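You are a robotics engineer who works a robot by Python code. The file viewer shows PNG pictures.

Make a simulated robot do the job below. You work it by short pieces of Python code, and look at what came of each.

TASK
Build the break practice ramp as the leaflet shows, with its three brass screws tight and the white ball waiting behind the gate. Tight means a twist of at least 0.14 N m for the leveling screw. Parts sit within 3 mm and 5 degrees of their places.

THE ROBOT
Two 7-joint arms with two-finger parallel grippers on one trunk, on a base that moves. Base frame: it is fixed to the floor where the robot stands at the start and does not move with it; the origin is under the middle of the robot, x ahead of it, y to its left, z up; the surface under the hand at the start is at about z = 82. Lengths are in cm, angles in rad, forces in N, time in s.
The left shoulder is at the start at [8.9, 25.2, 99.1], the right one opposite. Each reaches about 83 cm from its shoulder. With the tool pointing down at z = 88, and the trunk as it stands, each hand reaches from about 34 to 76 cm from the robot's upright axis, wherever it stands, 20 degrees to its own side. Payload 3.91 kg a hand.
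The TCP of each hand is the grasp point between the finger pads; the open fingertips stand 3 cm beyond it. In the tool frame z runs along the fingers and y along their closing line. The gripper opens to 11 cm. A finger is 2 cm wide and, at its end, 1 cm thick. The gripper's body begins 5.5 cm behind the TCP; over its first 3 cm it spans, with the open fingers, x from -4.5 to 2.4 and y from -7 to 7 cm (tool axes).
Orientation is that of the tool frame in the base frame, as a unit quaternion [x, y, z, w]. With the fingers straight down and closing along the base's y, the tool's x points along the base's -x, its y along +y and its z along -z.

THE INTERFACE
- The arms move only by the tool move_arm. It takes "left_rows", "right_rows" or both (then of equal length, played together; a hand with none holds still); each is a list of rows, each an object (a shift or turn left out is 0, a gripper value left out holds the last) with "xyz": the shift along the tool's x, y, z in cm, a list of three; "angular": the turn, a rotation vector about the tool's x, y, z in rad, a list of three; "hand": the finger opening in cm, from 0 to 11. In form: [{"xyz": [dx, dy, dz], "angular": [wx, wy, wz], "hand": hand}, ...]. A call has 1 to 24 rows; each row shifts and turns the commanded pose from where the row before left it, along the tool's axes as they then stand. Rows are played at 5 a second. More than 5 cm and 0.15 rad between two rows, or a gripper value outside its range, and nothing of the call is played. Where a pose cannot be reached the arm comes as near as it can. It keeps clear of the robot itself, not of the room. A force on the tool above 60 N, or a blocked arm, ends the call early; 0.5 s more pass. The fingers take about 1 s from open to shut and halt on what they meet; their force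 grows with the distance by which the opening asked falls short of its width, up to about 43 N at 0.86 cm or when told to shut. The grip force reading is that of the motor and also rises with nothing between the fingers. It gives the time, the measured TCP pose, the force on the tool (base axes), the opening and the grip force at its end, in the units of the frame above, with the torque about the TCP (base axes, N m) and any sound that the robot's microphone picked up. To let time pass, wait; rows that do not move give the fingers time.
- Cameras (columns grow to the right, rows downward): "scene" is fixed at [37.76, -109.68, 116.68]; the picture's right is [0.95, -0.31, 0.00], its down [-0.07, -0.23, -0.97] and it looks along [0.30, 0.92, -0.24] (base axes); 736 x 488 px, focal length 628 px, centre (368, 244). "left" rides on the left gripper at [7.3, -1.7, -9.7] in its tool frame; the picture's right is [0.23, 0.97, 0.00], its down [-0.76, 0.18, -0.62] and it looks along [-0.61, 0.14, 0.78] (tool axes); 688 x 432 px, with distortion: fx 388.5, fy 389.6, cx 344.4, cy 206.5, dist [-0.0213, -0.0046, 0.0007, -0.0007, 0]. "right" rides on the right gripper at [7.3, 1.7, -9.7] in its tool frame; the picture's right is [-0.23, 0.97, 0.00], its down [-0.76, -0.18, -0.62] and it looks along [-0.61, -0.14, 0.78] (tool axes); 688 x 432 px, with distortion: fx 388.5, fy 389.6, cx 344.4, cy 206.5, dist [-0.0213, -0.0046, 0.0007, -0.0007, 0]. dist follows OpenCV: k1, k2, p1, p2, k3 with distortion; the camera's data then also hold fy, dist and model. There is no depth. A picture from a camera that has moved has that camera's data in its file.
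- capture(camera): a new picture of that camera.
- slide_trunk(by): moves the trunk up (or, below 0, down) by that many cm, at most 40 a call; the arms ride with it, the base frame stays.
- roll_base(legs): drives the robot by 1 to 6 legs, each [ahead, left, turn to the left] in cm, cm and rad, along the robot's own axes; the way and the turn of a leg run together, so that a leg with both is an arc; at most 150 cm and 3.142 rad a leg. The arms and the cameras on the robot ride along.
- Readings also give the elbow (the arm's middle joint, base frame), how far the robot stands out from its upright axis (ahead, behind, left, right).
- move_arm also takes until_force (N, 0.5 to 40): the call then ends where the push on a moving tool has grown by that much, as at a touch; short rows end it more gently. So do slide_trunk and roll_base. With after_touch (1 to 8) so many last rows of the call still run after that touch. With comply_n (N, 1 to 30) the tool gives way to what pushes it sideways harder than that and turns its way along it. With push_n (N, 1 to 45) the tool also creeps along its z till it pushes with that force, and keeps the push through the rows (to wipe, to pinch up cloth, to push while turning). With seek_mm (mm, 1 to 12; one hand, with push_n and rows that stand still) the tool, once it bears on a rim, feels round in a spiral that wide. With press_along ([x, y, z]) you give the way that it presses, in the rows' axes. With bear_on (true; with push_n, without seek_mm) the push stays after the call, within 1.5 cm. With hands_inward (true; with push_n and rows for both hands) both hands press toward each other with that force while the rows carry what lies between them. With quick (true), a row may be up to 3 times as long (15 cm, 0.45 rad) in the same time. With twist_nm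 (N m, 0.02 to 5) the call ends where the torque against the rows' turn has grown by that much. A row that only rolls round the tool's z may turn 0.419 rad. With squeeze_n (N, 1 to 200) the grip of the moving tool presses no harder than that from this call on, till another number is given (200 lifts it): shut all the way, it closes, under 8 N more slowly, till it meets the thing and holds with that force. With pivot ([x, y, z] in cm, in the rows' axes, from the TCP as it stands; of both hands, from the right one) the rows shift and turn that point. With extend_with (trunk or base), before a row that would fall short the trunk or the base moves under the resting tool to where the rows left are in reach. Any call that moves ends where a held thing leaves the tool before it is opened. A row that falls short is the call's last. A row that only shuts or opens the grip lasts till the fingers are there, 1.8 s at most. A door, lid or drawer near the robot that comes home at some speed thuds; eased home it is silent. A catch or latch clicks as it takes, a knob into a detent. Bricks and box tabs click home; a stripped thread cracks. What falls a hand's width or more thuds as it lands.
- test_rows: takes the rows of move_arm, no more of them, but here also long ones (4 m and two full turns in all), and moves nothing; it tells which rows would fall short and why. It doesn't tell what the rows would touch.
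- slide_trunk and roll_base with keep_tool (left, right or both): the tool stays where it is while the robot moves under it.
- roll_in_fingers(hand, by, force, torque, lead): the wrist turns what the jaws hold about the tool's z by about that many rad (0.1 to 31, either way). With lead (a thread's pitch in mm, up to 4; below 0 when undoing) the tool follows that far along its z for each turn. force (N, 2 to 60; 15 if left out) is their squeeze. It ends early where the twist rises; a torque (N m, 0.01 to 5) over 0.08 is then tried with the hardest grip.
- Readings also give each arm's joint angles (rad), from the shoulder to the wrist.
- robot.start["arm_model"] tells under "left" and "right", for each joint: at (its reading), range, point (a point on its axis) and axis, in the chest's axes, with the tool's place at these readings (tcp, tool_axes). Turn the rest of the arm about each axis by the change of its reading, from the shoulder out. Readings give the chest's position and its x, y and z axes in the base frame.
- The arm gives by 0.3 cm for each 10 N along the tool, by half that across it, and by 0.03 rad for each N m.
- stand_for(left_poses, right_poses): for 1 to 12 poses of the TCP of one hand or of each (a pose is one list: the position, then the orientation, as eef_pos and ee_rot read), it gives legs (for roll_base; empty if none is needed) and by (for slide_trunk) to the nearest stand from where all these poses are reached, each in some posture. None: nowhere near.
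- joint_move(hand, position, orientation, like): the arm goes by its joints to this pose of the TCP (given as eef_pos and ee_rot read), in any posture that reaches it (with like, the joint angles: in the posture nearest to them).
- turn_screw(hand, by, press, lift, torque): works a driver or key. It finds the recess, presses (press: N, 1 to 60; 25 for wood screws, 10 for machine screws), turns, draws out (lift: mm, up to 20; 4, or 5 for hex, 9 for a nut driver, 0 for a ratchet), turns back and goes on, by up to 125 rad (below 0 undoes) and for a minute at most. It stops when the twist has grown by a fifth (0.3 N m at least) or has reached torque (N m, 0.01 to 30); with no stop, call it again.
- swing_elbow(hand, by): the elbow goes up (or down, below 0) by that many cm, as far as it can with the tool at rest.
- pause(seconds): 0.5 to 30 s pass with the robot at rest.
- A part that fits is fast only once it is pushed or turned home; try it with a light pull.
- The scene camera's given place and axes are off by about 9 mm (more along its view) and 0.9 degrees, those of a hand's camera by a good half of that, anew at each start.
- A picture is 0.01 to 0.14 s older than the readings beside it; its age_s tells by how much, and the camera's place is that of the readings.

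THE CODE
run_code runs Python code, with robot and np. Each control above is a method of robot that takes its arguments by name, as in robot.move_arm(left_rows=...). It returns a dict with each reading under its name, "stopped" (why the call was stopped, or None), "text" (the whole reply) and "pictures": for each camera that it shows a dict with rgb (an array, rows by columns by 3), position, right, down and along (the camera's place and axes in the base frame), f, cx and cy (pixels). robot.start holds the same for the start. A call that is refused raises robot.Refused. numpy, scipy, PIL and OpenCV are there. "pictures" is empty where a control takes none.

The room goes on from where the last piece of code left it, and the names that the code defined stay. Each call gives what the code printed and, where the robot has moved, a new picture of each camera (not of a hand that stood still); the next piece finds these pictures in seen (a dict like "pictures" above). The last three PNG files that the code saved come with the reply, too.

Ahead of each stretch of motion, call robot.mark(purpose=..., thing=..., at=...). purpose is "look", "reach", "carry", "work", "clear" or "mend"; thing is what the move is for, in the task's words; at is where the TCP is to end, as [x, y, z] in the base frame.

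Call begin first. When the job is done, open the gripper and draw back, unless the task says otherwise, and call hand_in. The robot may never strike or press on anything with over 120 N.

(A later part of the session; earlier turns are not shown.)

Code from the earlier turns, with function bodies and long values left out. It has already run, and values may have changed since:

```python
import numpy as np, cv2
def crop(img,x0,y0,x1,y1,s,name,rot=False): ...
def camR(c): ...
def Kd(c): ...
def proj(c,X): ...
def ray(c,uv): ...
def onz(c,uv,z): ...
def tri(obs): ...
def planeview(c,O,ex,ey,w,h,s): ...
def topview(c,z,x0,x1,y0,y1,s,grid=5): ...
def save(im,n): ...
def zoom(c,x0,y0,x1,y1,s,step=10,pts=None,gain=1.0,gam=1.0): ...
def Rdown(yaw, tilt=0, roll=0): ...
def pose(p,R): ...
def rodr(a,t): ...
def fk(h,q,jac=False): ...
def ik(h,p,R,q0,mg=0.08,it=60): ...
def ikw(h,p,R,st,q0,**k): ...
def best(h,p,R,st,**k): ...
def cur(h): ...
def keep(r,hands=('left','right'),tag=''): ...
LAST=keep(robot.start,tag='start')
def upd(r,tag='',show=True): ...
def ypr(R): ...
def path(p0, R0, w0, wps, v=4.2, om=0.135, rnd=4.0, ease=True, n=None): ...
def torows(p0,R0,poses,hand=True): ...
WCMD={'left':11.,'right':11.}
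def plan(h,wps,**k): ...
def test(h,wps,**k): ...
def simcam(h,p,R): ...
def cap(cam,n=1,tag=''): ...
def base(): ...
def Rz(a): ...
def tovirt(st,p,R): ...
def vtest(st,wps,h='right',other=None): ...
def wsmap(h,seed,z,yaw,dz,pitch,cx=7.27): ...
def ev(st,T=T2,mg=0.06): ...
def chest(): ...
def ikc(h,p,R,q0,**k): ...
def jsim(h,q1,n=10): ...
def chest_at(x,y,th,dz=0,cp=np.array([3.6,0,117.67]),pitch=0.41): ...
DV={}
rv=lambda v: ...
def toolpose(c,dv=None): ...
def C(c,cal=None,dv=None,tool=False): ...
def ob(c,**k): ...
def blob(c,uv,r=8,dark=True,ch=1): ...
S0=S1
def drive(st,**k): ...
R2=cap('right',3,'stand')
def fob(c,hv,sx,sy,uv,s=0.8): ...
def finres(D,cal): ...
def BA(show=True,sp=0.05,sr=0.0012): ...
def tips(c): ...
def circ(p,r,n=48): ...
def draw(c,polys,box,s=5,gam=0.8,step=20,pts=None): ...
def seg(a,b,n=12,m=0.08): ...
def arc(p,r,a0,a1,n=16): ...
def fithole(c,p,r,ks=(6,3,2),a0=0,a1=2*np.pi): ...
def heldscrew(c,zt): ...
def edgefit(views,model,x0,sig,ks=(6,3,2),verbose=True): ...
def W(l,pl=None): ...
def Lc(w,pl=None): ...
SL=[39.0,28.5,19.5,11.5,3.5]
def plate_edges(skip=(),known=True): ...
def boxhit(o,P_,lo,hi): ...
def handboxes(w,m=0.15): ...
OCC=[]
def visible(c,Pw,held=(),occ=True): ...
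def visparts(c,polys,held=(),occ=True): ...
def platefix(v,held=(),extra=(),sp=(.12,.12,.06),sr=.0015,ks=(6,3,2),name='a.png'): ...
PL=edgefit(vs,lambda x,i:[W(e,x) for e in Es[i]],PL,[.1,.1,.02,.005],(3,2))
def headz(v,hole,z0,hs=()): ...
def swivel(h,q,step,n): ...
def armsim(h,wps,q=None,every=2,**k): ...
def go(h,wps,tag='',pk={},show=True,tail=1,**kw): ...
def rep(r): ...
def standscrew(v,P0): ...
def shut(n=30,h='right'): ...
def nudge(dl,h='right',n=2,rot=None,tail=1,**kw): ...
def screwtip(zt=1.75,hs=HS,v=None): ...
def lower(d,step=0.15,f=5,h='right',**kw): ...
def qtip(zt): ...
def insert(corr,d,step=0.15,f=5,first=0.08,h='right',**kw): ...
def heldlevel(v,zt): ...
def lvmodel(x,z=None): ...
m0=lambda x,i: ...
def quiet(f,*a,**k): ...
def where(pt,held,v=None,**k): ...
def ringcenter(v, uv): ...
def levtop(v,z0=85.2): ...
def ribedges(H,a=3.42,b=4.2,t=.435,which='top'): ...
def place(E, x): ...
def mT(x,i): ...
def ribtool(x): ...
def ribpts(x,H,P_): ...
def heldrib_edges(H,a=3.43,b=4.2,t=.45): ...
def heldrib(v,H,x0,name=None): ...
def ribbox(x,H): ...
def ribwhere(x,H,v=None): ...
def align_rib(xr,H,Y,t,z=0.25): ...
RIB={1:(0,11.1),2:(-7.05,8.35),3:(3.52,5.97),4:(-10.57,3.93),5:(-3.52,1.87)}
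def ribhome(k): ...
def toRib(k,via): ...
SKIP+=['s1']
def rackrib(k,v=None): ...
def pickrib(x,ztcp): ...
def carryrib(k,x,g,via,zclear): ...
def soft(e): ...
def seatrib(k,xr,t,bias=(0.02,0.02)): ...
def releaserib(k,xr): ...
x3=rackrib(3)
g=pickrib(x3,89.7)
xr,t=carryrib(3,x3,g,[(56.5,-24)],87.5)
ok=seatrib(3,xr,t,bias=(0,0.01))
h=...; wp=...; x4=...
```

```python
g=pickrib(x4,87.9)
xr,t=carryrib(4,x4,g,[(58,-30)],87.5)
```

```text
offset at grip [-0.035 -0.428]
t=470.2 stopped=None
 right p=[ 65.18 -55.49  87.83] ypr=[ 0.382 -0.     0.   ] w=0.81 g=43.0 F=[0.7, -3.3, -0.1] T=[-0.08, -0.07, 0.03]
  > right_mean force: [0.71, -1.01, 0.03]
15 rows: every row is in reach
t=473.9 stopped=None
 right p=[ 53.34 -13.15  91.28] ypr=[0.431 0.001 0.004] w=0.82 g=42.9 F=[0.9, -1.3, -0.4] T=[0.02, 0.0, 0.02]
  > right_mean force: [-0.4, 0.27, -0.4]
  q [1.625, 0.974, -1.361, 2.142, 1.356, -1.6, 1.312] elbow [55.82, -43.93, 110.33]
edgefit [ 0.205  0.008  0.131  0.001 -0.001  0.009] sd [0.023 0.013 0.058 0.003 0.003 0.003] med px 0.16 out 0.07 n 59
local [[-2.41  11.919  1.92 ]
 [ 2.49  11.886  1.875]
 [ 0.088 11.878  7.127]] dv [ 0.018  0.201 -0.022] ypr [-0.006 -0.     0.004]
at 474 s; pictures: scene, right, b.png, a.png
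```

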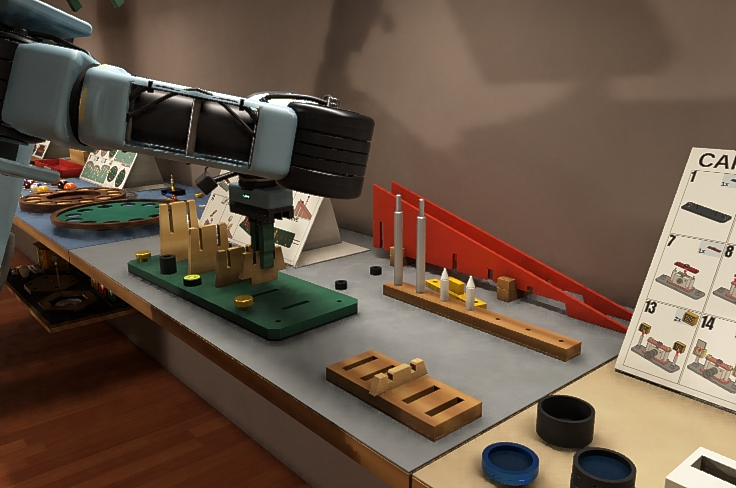

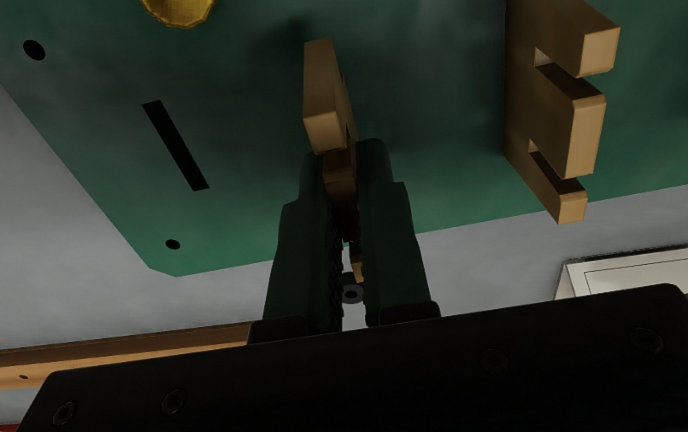

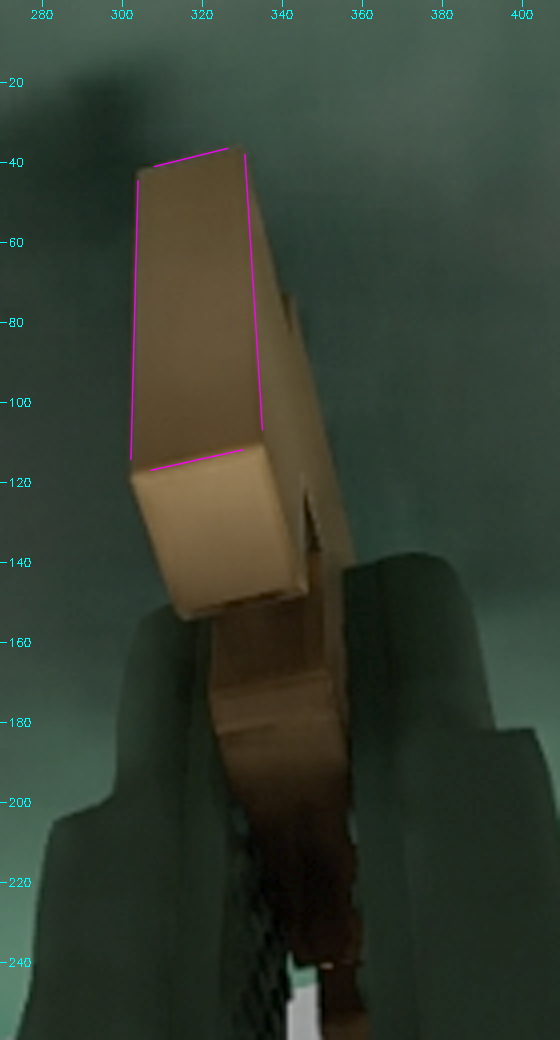

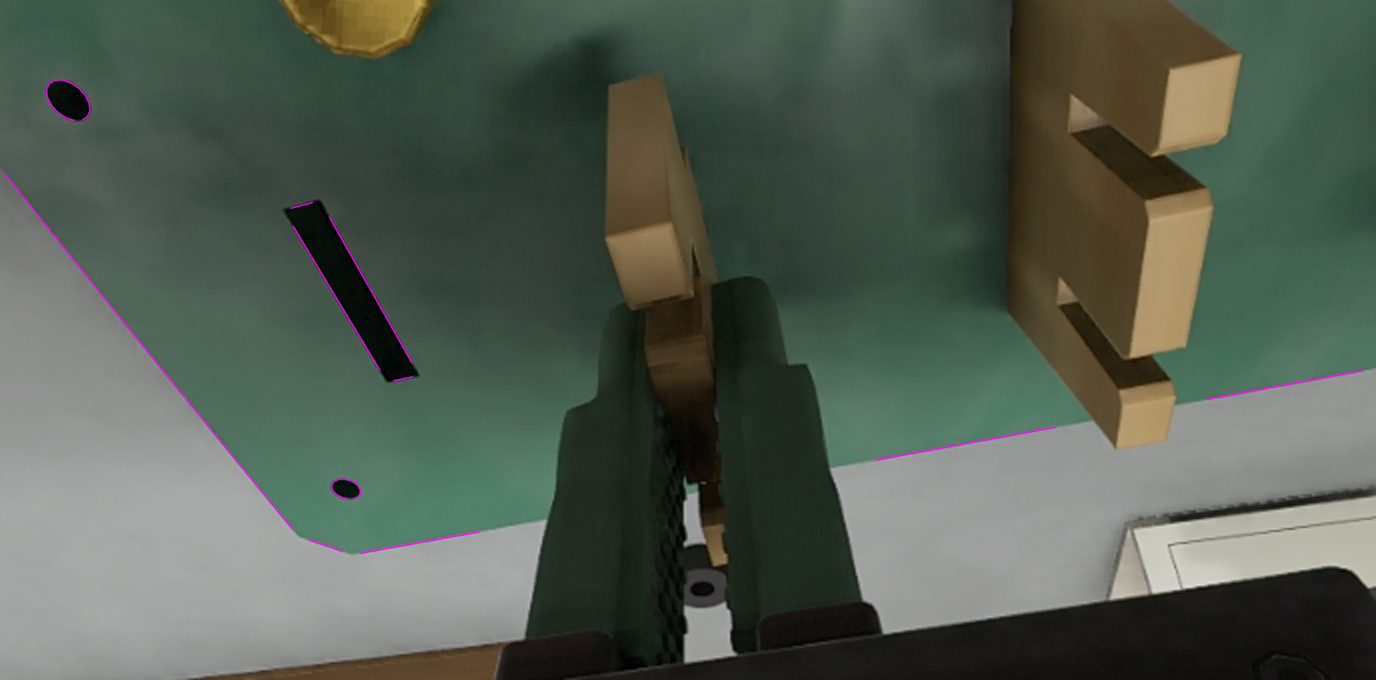

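```python
ok=seatrib(4,xr,t,bias=(0,0.0));print(ok)
if ok:
    releaserib(4,xr)
    h=ribhome(5);robot.mark(purpose='reach',thing='smallest rib',at=[h[0],h[1],87.1])
    wp=toRib(5,[([58,-30,93.5],None,None)])
    test('right',wp,v=3.5,rnd=3)
    r=go('right',wp,pk=dict(v=3.5,rnd=3),tail=2);x5=rackrib(5)
```

```text
d [-0.089 -0.401 -1.595] rot [ 0.    -0.009  0.007]
t=474.9 stopped=None
 right p=[ 53.24 -13.39  89.55] ypr=[ 0.441 -0.     0.   ] w=0.82 g=43.8 F=[0.4, -0.1, 0.1] T=[0.0, -0.01, 0.01]
local [[-2.48  11.512  0.169]
 [ 2.42  11.519  0.12 ]
 [ 0.021 11.498  5.374]] dv [ 0.218  0.071 -0.045] ypr [ 0.002 -0.001  0.002]
t=476.6 stopped=stopped in row 6 (right hand): the force on the tool changed by as much as was asked; the commanded pose now lies on the row's line, as far along as the tool got
 right p=[ 53.26 -13.51  89.45] ypr=[ 0.441  0.002 -0.   ] w=0.82 g=42.9 F=[0.1, -0.1, 1.0] T=[-0.02, -0.04, -0.02]
local [[-2.475 11.422  0.128]
 [ 2.425 11.429  0.087]
 [ 0.019 11.41   5.337]] dv [0.233 0.11  0.018] ypr [0.002 0.001 0.002]
False
at 477 s; pictures: scene, right, a.png
```

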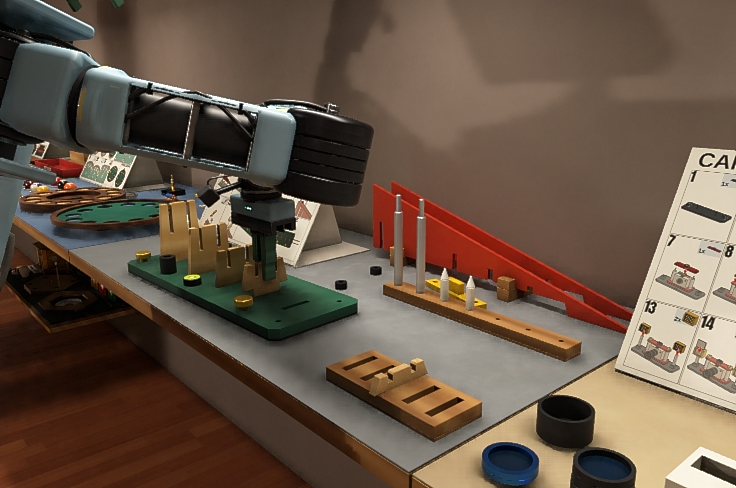

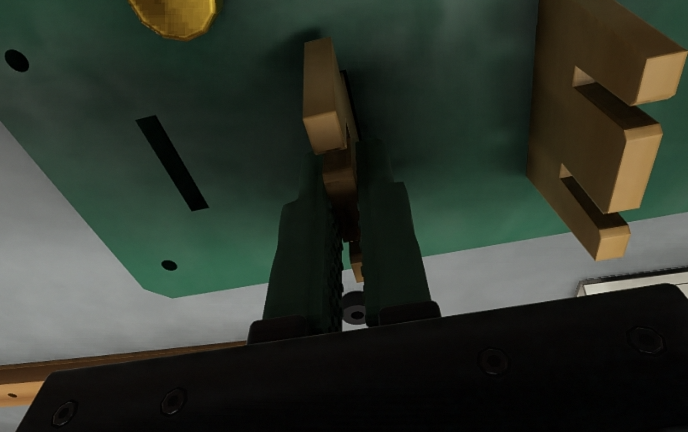

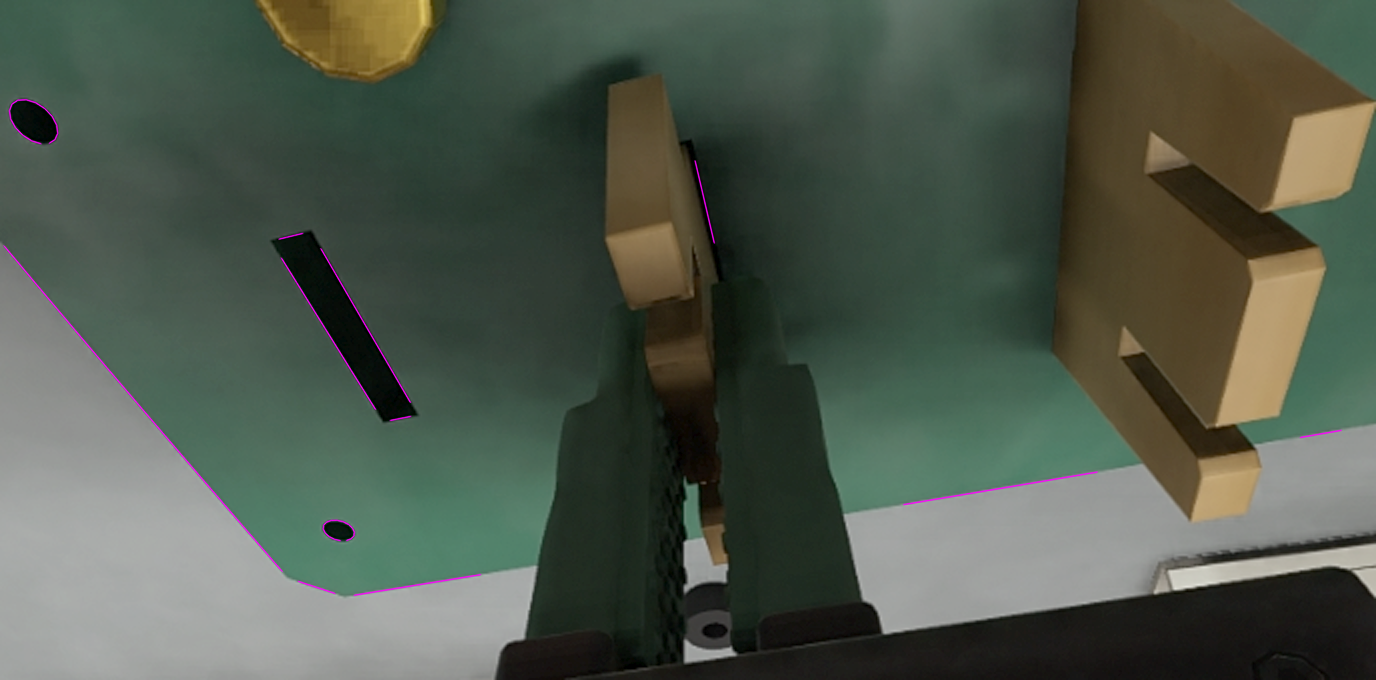

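```python
def retry(k,xr,bias=(0,0)):
    H=RIB[k][1];T_=np.array([bias[0],SL[k-1]+bias[1]]);t=ribwhere(xr,H,LAST['right'])
    e=T_-t[:2].mean(0)[:2]
    insert(e*0.8,2.0,first=-0.03,f=12);t=ribwhere(xr,H);return t[:2,2].mean()<-1.05
ok=retry(4,xr);print(ok)
```

```text
local [[-2.475 11.422  0.128]
 [ 2.425 11.429  0.087]
 [ 0.019 11.41   5.337]] dv [0.233 0.11  0.018] ypr [0.002 0.001 0.002]
t=478.4 stopped=stopped in row 6 (right hand): the force on the tool changed by as much as was asked; the commanded pose now lies on the row's line, as far along as the tool got
 right p=[ 53.27 -13.49  89.45] ypr=[ 0.441  0.002 -0.   ] w=0.82 g=42.7 F=[0.5, -0.3, 0.3] T=[0.01, -0.03, 0.01]
local [[-2.464 11.439  0.129]
 [ 2.436 11.446  0.088]
 [ 0.03  11.427  5.338]] dv [0.226 0.11  0.019] ypr [0.002 0.001 0.002]
False
at 478 s; pictures: scene, a.png
```

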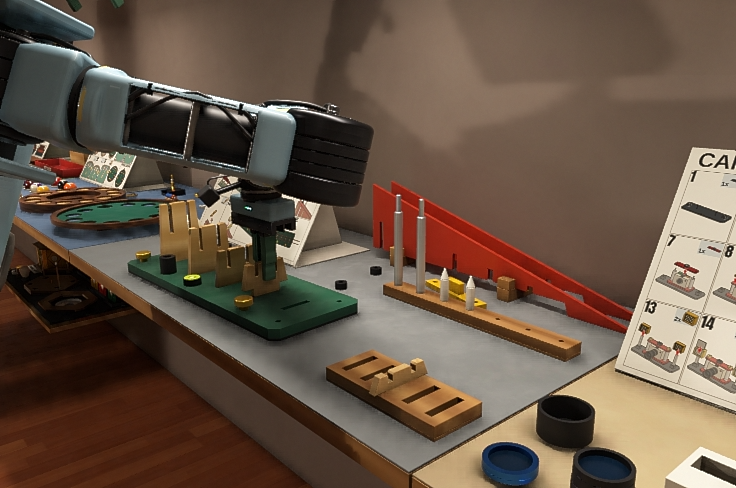

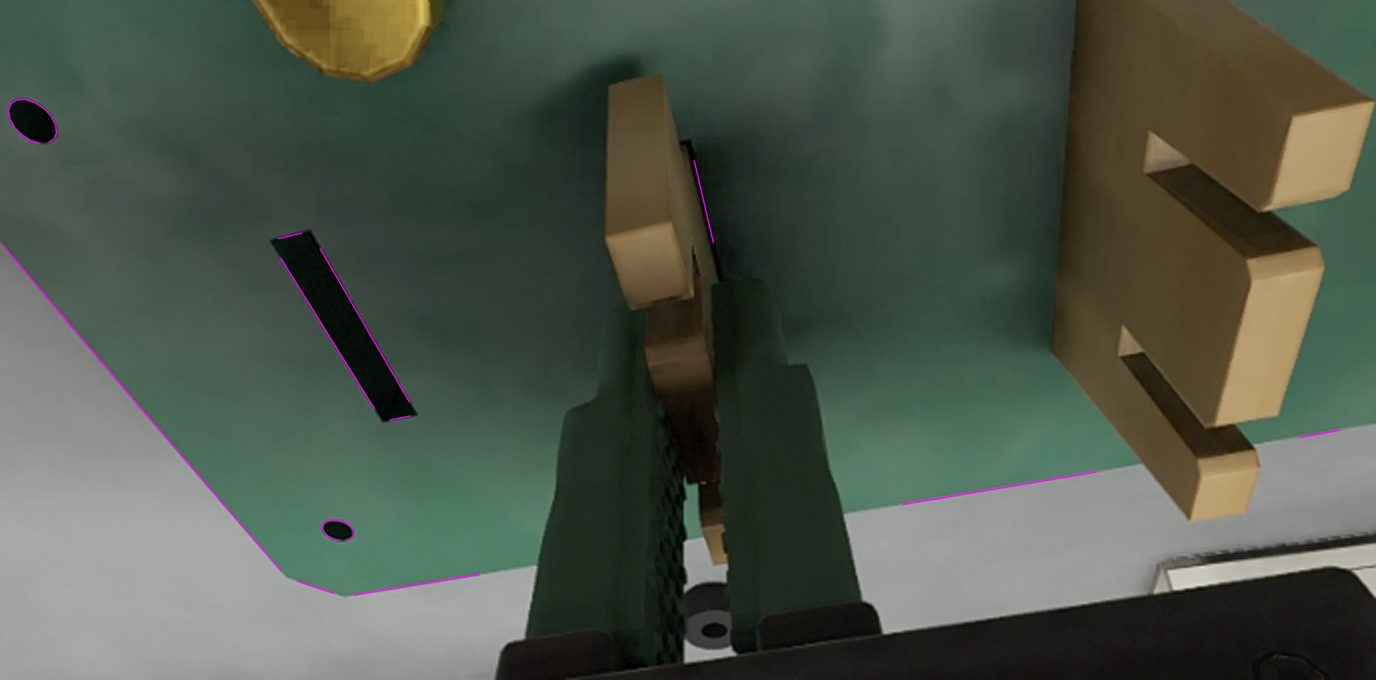

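```python
def fine(meas,T_,zt,tol=0.04,n=3,t=None):
    t=meas() if t is None else t
    for i in range(n):
        e=np.array(T_)-t[:2]
        if np.abs(e).max()<tol and t[2]<zt+0.25: break
        quiet(nudge,[e[0]*.85,e[1]*.85,zt-t[2]],n=1,tail=2);t=meas()
    return t
def ribmeas(k,xr):
    def f():
        t=quiet(ribwhere,xr,RIB[k][1]);m=t[:2].mean(0);print('tab',m,'yaw %.3f'%((t[1,1]-t[0,1])/4.9));return m
    return f
t=fine(ribmeas(4,xr),[0,11.5],0.25,t=np.array([-0.014,11.442,0.11]))
r=lower(2.2,f=12);t=ribmeas(4,xr)()
```

```text
tab [ 0.134 11.557  0.192] yaw 0.001
tab [ 0.021 11.481  0.224] yaw 0.002
t=481.5 stopped=stopped in row 6 (right hand): the force on the tool changed by as much as was asked; the commanded pose now lies on the row's line, as far along as the tool got
 right p=[ 53.5  -13.41  89.47] ypr=[ 0.441  0.002 -0.   ] w=0.82 g=43.2 F=[-0.2, -0.2, 0.0] T=[-0.02, 0.02, 0.01]
tab [ 0.024 11.494  0.109] yaw 0.001
at 482 s; pictures: scene, a.png
```

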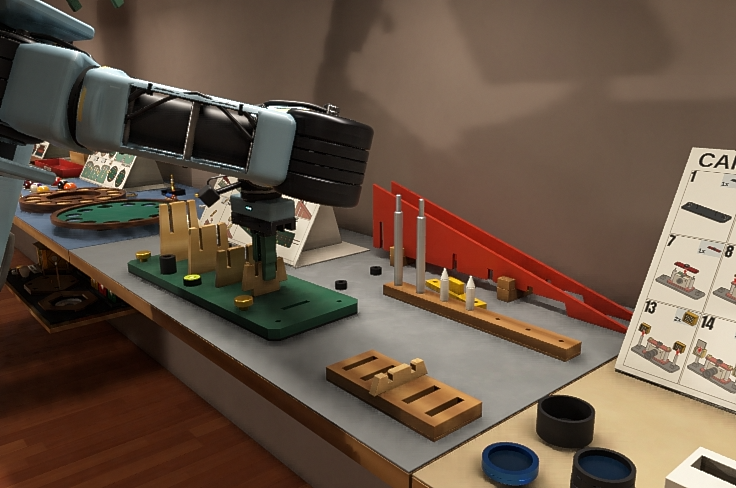

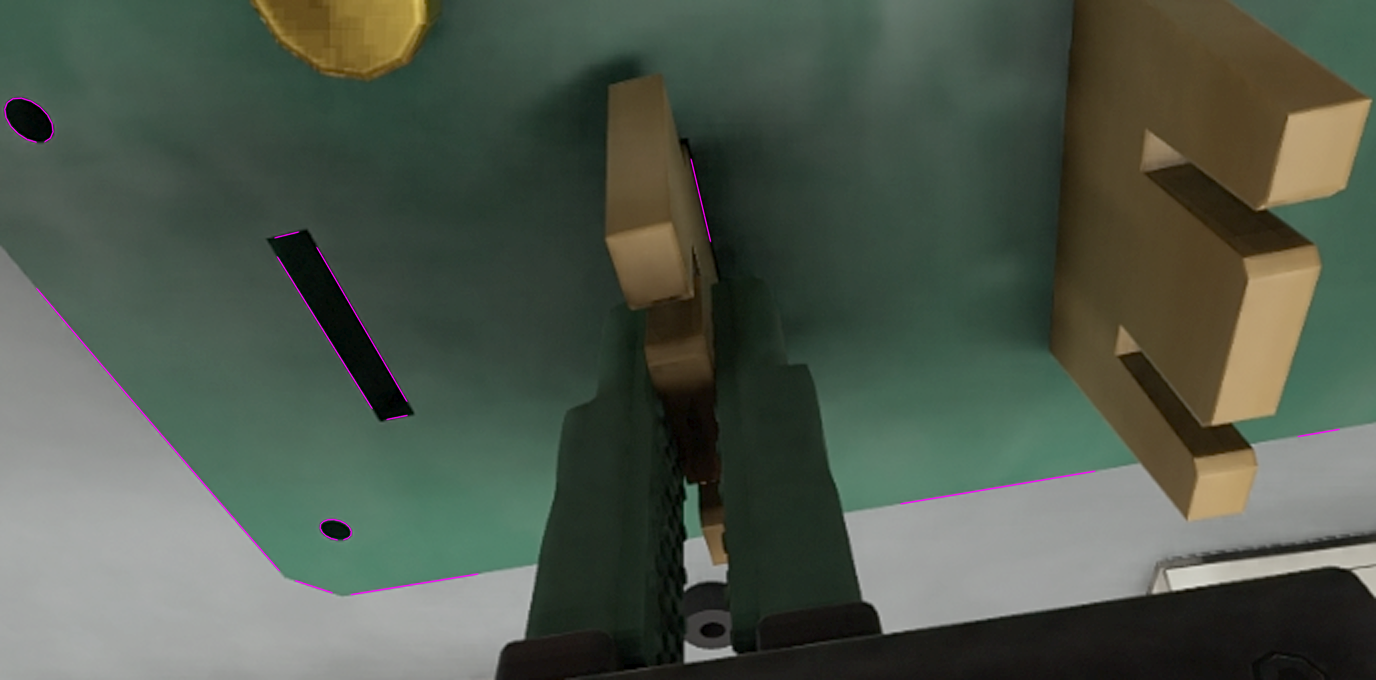

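```python
v=cap('right',6);quiet(platefix,v,ribbox(xr,3.93));c=C(v);tp,tR=toolpose(v)
tab=ribpts(xr,3.93,[[-2.45,.45,0],[-2.45,.45,-1.3],[2.45,.45,-1.3]])@tR.T+tp
slot=W([[-2.5,11.04,0],[-2.5,11.96,0],[2.5,11.96,0]])
save(np.hstack([zoom(c,325,55,370,150,11,5,gam=.5),draw(c,[tab,slot],(325,55,370,150),11,step=5,gam=.5)]),'a.png')
print(heldrib(v,3.93,xr),xr)
```

```text
edgefit [ 0.226  0.014  0.092  0.001 -0.001  0.007] sd [0.022 0.013 0.057 0.003 0.003 0.003] med px 0.17 out 0.03 n 62
[ 0.226  0.014  0.092  0.001 -0.001  0.007] [ 0.205  0.008  0.131  0.001 -0.001  0.009]
at 482 s; pictures: a.png
```

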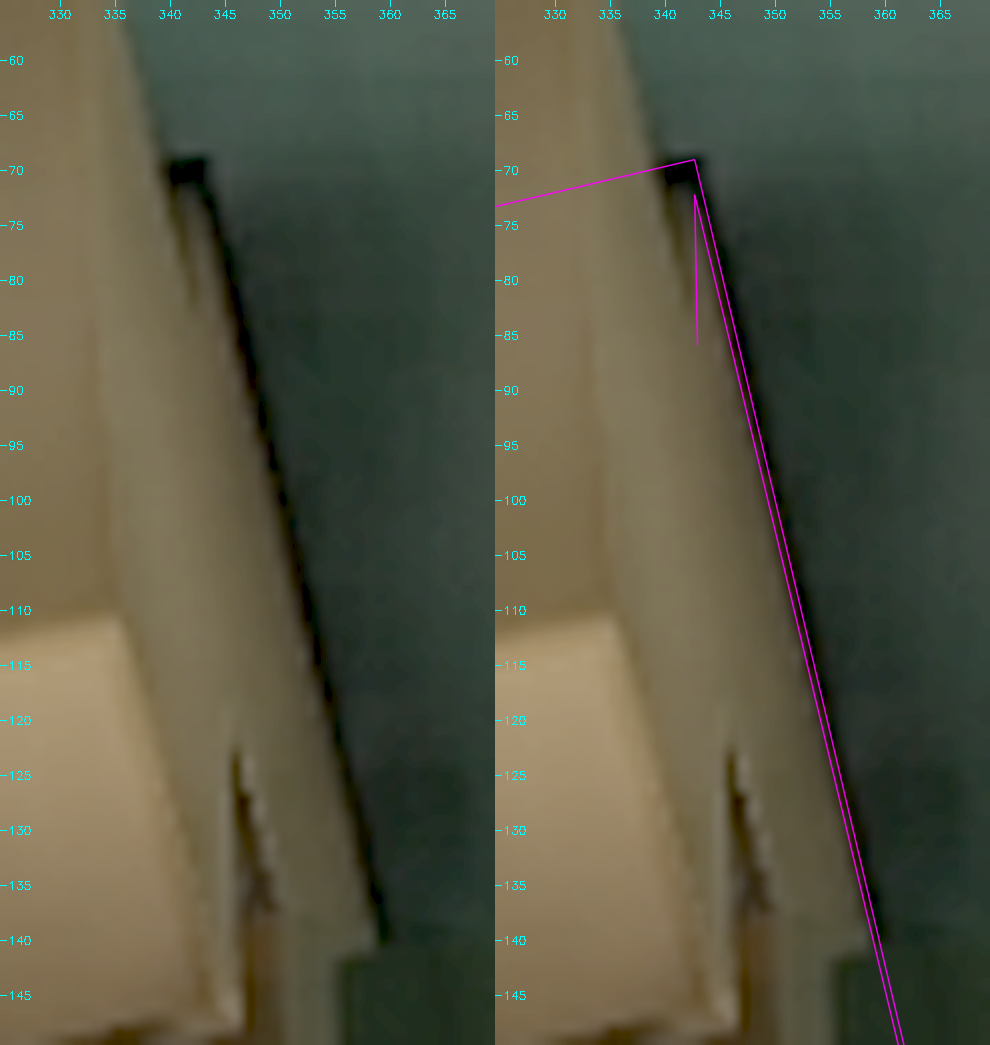

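```python
r=upd(robot.move_arm(right_rows=[{'xyz':[0,0,0]}]*2,push_n=12,seek_mm=1.5));t=ribmeas(4,xr)()
```

```text
t=486.5 stopped=stopped in row 2 (right hand): it sank and bears again, or is held from two sides; the commanded pose is now the measured one
 right p=[ 53.44 -13.34  88.29] ypr=[ 0.44 -0.    0.  ] w=0.82 g=43.2 F=[-0.7, -0.3, 0.7] T=[0.05, 0.02, -0.05]
  > right_mean force: [0.33, -0.53, 6.93]
  > the right tool went since the first touch: [-0.03, 0.02, -1.34]
tab [-0.005 11.505 -1.222] yaw 0.000
at 486 s; pictures: scene, right, a.png
```

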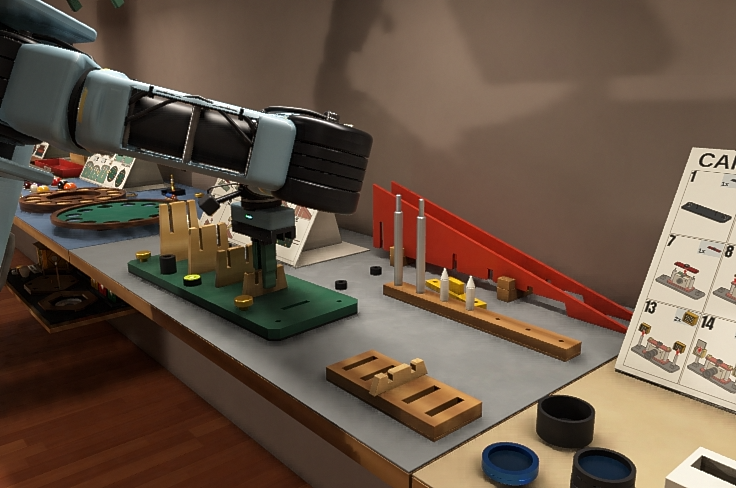

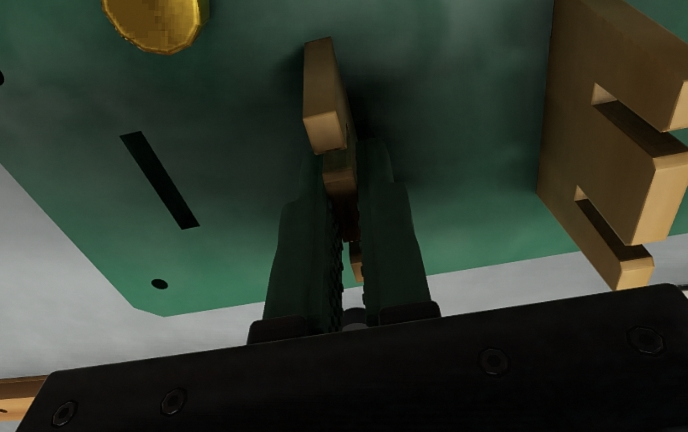

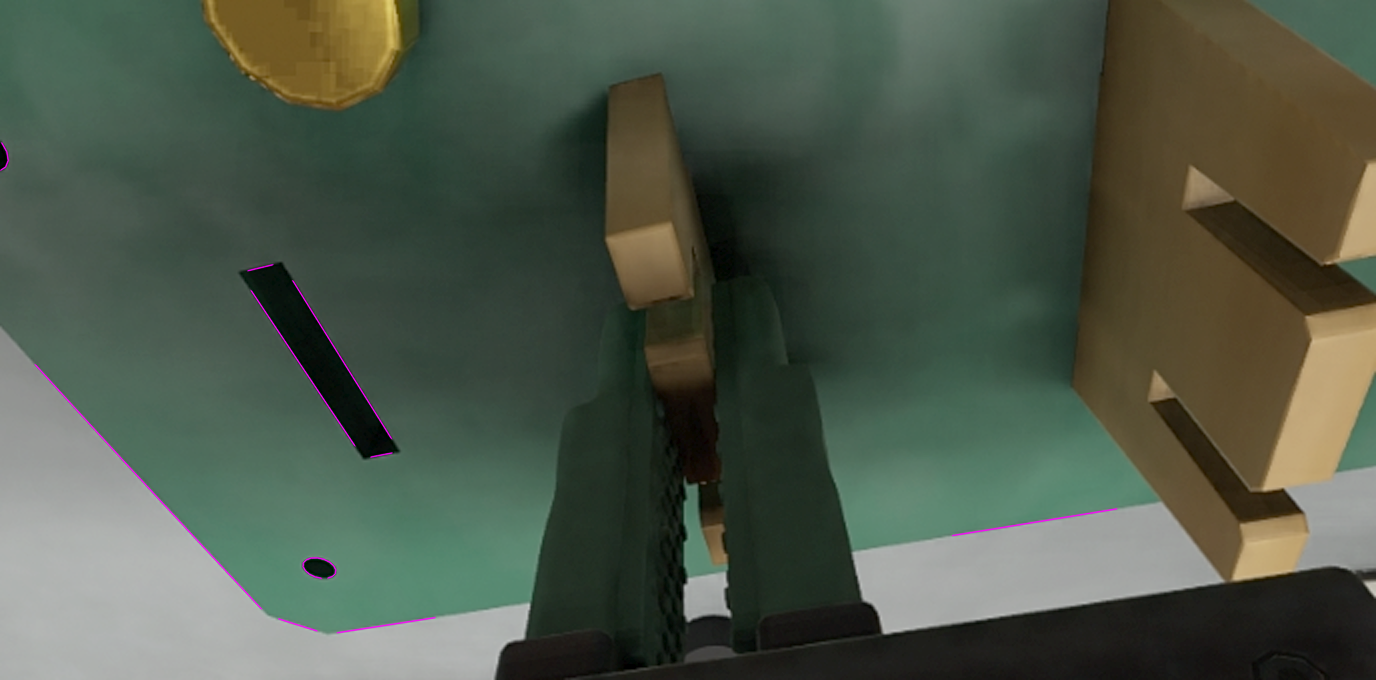

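```python
releaserib(4,xr)
h=ribhome(5);robot.mark(purpose='reach',thing='smallest rib',at=[h[0],h[1],87.1])
wp=toRib(5,[([58,-30,93.5],None,None)])
test('right',wp,v=3.3,rnd=3)
r=go('right',wp,pk=dict(v=3.3,rnd=3),tail=2);x5=rackrib(5)
```

```text
seated rib at [ 0.014 11.495  0.092]
16 rows: every row is in reach
t=490.7 stopped=None
 right p=[ 62.41 -49.16  89.87] ypr=[ 0.389 -0.001  0.004] w=2.63 g=0.0 F=[1.0, -0.5, 0.6] T=[-0.03, -0.01, 0.01]
  > right_mean force: [0.01, 0.26, -0.43]
  q [1.468, 1.874, -1.438, 1.918, 1.595, -1.178, 0.264] elbow [38.24, -63.99, 120.68]
edgefit [ 62.296 -49.093  83.709   0.38 ] sd [0.013 0.005 0.024 0.001] med px 0.24 out 0.06 n 86
rib-hand [-0.114  0.067] vs home [-0.233 -0.02 ]
at 491 s; pictures: scene, right, c.png, a.png
```

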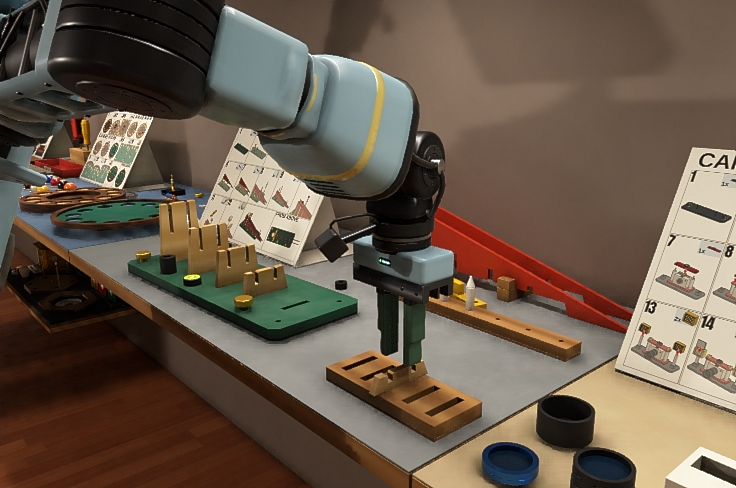

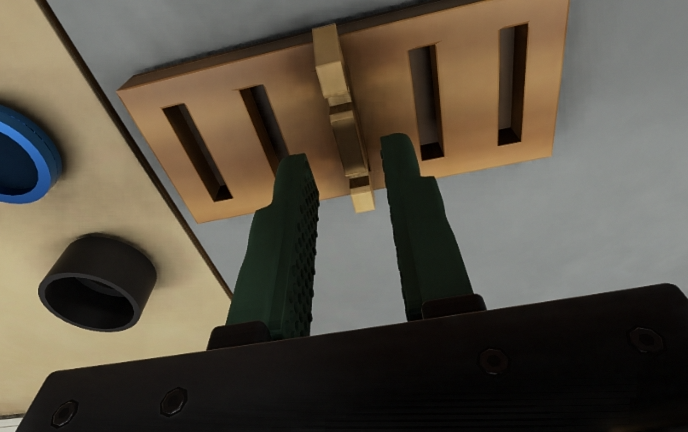

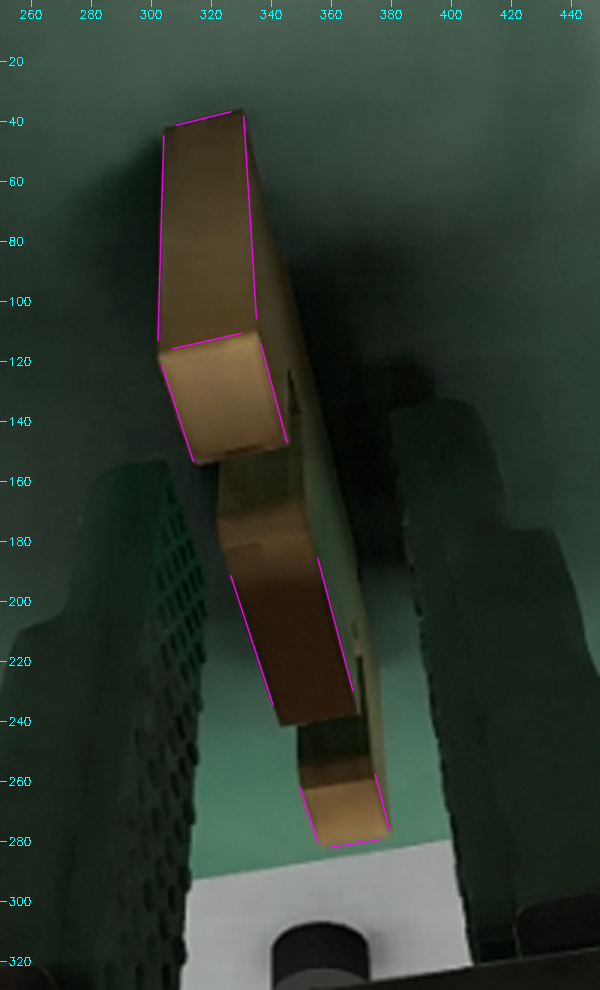

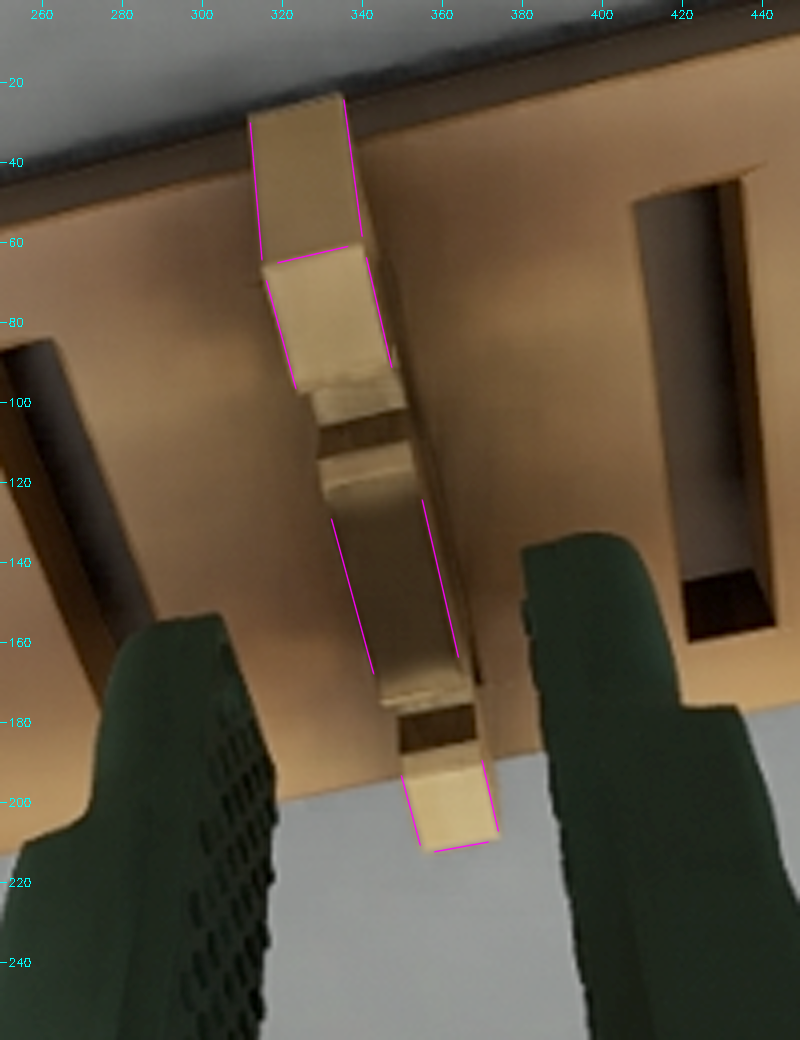

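```python
g=pickrib(x5,87.2)
xr,t=carryrib(5,x5,g,[(60,-35)],87.0)
```

```text
offset at grip [-0.154 -0.093]
t=492.9 stopped=None
 right p=[ 62.35 -49.05  87.15] ypr=[ 0.378 -0.    -0.012] w=0.80 g=43.2 F=[0.0, -1.3, 0.7] T=[-0.05, -0.03, 0.04]
  > right_mean force: [0.13, -0.98, -0.01]
11 rows: every row is in reach
t=495.6 stopped=None
 right p=[ 56.88 -20.27  90.16] ypr=[0.433 0.002 0.002] w=0.79 g=42.5 F=[0.3, -0.2, 0.4] T=[-0.03, 0.01, -0.02]
  > right_mean force: [-0.08, 0.11, -0.75]
  q [1.592, 1.213, -1.356, 2.154, 1.368, -1.511, 1.103] elbow [52.97, -51.03, 111.54]
edgefit [-0.041  0.001  1.508 -0.     0.004 -0.004] sd [0.021 0.013 0.059 0.003 0.004 0.006] med px 0.20 out 0.03 n 64
local [[-1.878  3.648  1.552]
 [ 3.022  3.617  1.588]
 [ 0.549  3.638  4.74 ]] dv [ 0.168 -0.042  0.088] ypr [-0.006  0.003  0.002]
at 496 s; pictures: scene, right, b.png, a.png
```

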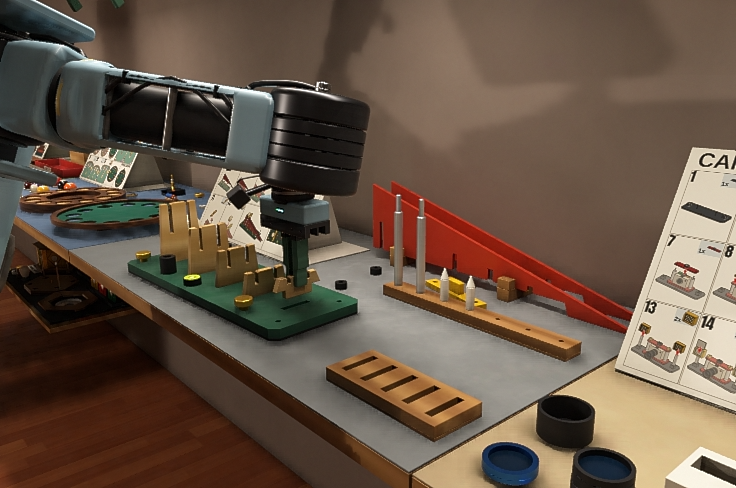

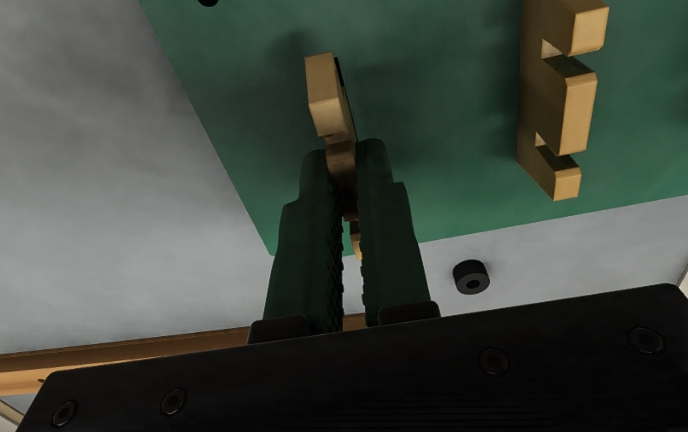

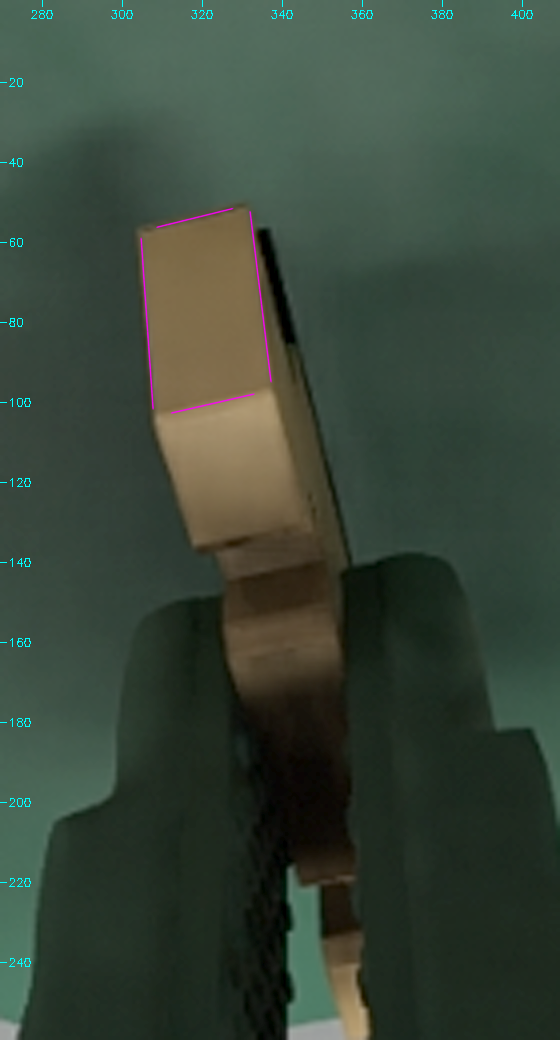

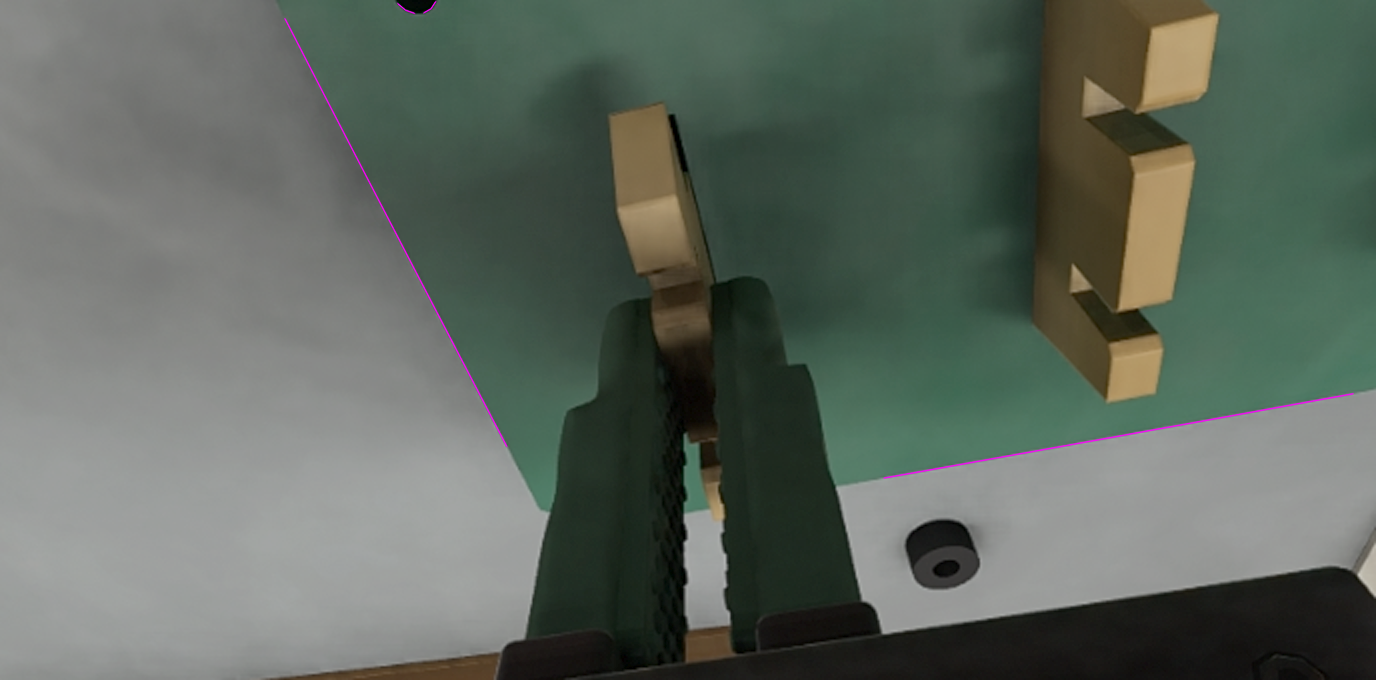

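```python
XE=[seg([-4.2,11.5-.45,0.01],[4.2,11.5-.45,0.01],14,.05)]
def where(pt,held,v=None,**k):
    v=v or cap('right',2); tp,tR=quiet(platefix,v,held,extra=XE,**k); t=Lc(tp+np.array(pt)@tR.T); print('local',t,'dv',DV[v['id']][:3],'ypr',ypr(tR)-[PL[3],0,0]); return t
def seek(push=12,mm=1.5): return upd(robot.move_arm(right_rows=[{'xyz':[0,0,0]}]*2,push_n=push,seek_mm=mm))
t=ribwhere(xr,1.87,LAST['right']);d,rot=align_rib(xr,1.87,3.5,t,0.3);d[:2]=soft(d[:2])
r=nudge(d,n=3,rot=[0,0,rot[2]*.5],tail=2);m=ribmeas(5,xr);t=m()
if np.abs(t[:2]-[0,3.5]).max()>0.12: t=fine(m,[0,3.5],0.25,n=1,t=t)
r=insert(soft(np.array([0,3.5])-t[:2]),2.3,first=0.02,f=10);t=m()
if t[2]>-0.3: seek();t=m()
```

```text
local [[-1.881  3.654  1.562]
 [ 3.019  3.623  1.596]
 [ 0.547  3.645  4.749]] dv [ 0.164 -0.036  0.097] ypr [-0.006  0.003  0.002]
d [-0.569 -0.139 -1.279] rot [0.    0.    0.006]
t=496.7 stopped=None
 right p=[ 56.5  -20.84  88.98] ypr=[ 0.438 -0.001  0.004] w=0.79 g=43.4 F=[0.5, 0.0, 0.1] T=[-0.03, -0.01, -0.03]
  > right_mean force: [0.56, -0.28, -0.12]
tab [-0.084  3.477  0.301] yaw -0.001
t=500.4 stopped=stopped in row 16 (right hand): the force on the tool changed by as much as was asked; the commanded pose now lies on the row's line, as far along as the tool got
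 right p=[ 56.51 -20.73  87.24] ypr=[0.436 0.002 0.008] w=0.79 g=43.0 F=[2.6, 2.2, 0.0] T=[0.09, 0.02, 0.02]
tab [ 0.011  3.492 -1.292] yaw -0.001
at 500 s; pictures: scene, right, a.png
```

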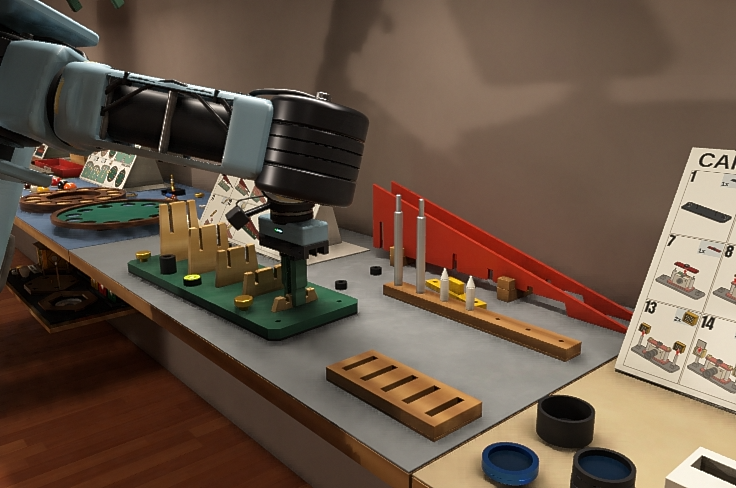

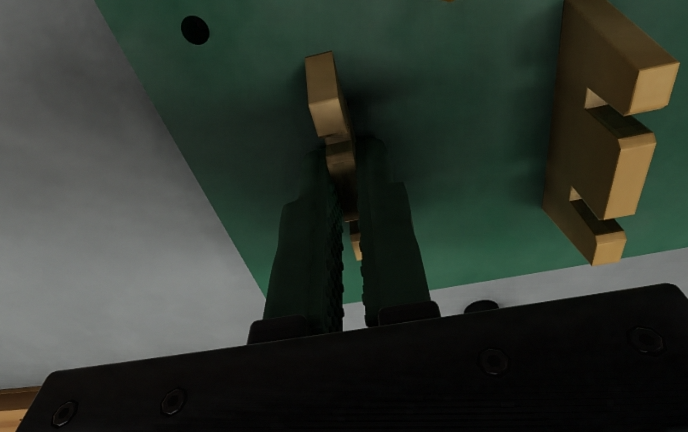

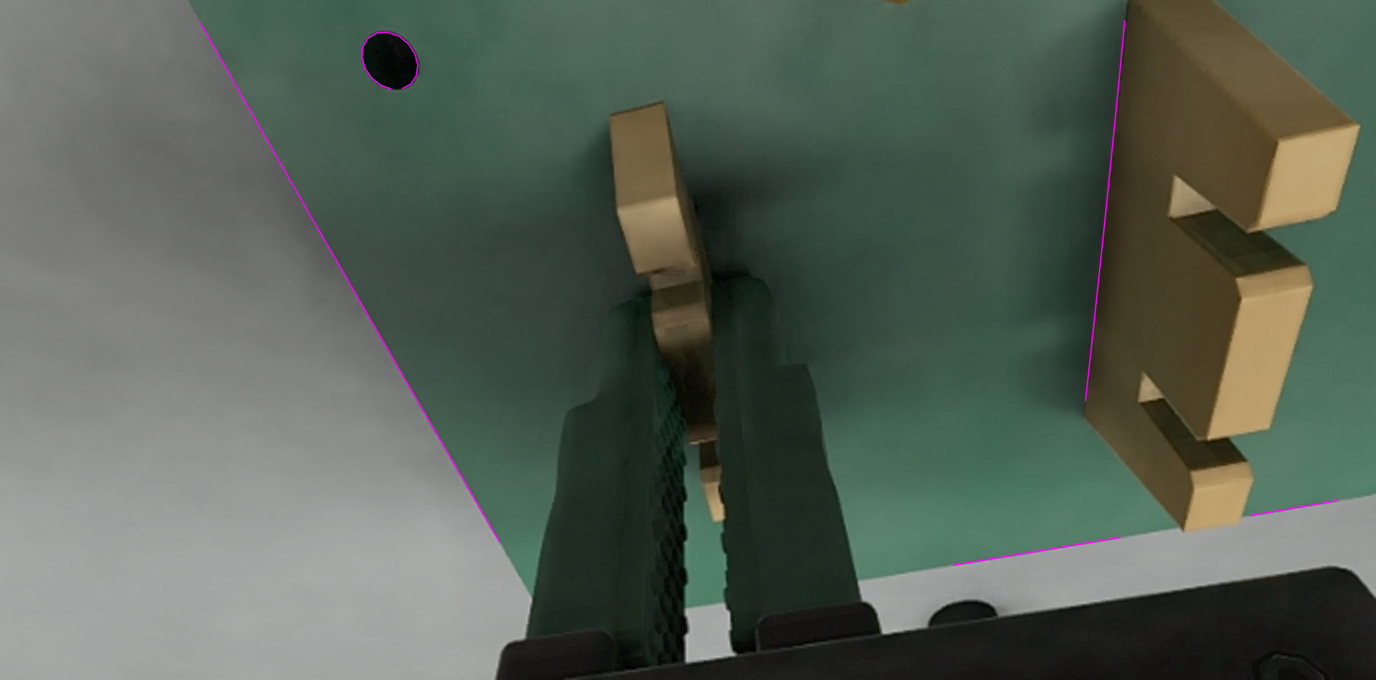

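```python
releaserib(5,xr)
save(zoom(R2,250,170,450,290,7,10),'a.png');save(zoom(S0,365,172,540,305,8,10),'b.png');save(zoom(R2,60,170,300,260,6,10),'c.png')
```

```text
seated rib at [ 0.014  3.463 -0.01 ]
at 501 s; pictures: scene, right, a.png, b.png, c.png
```

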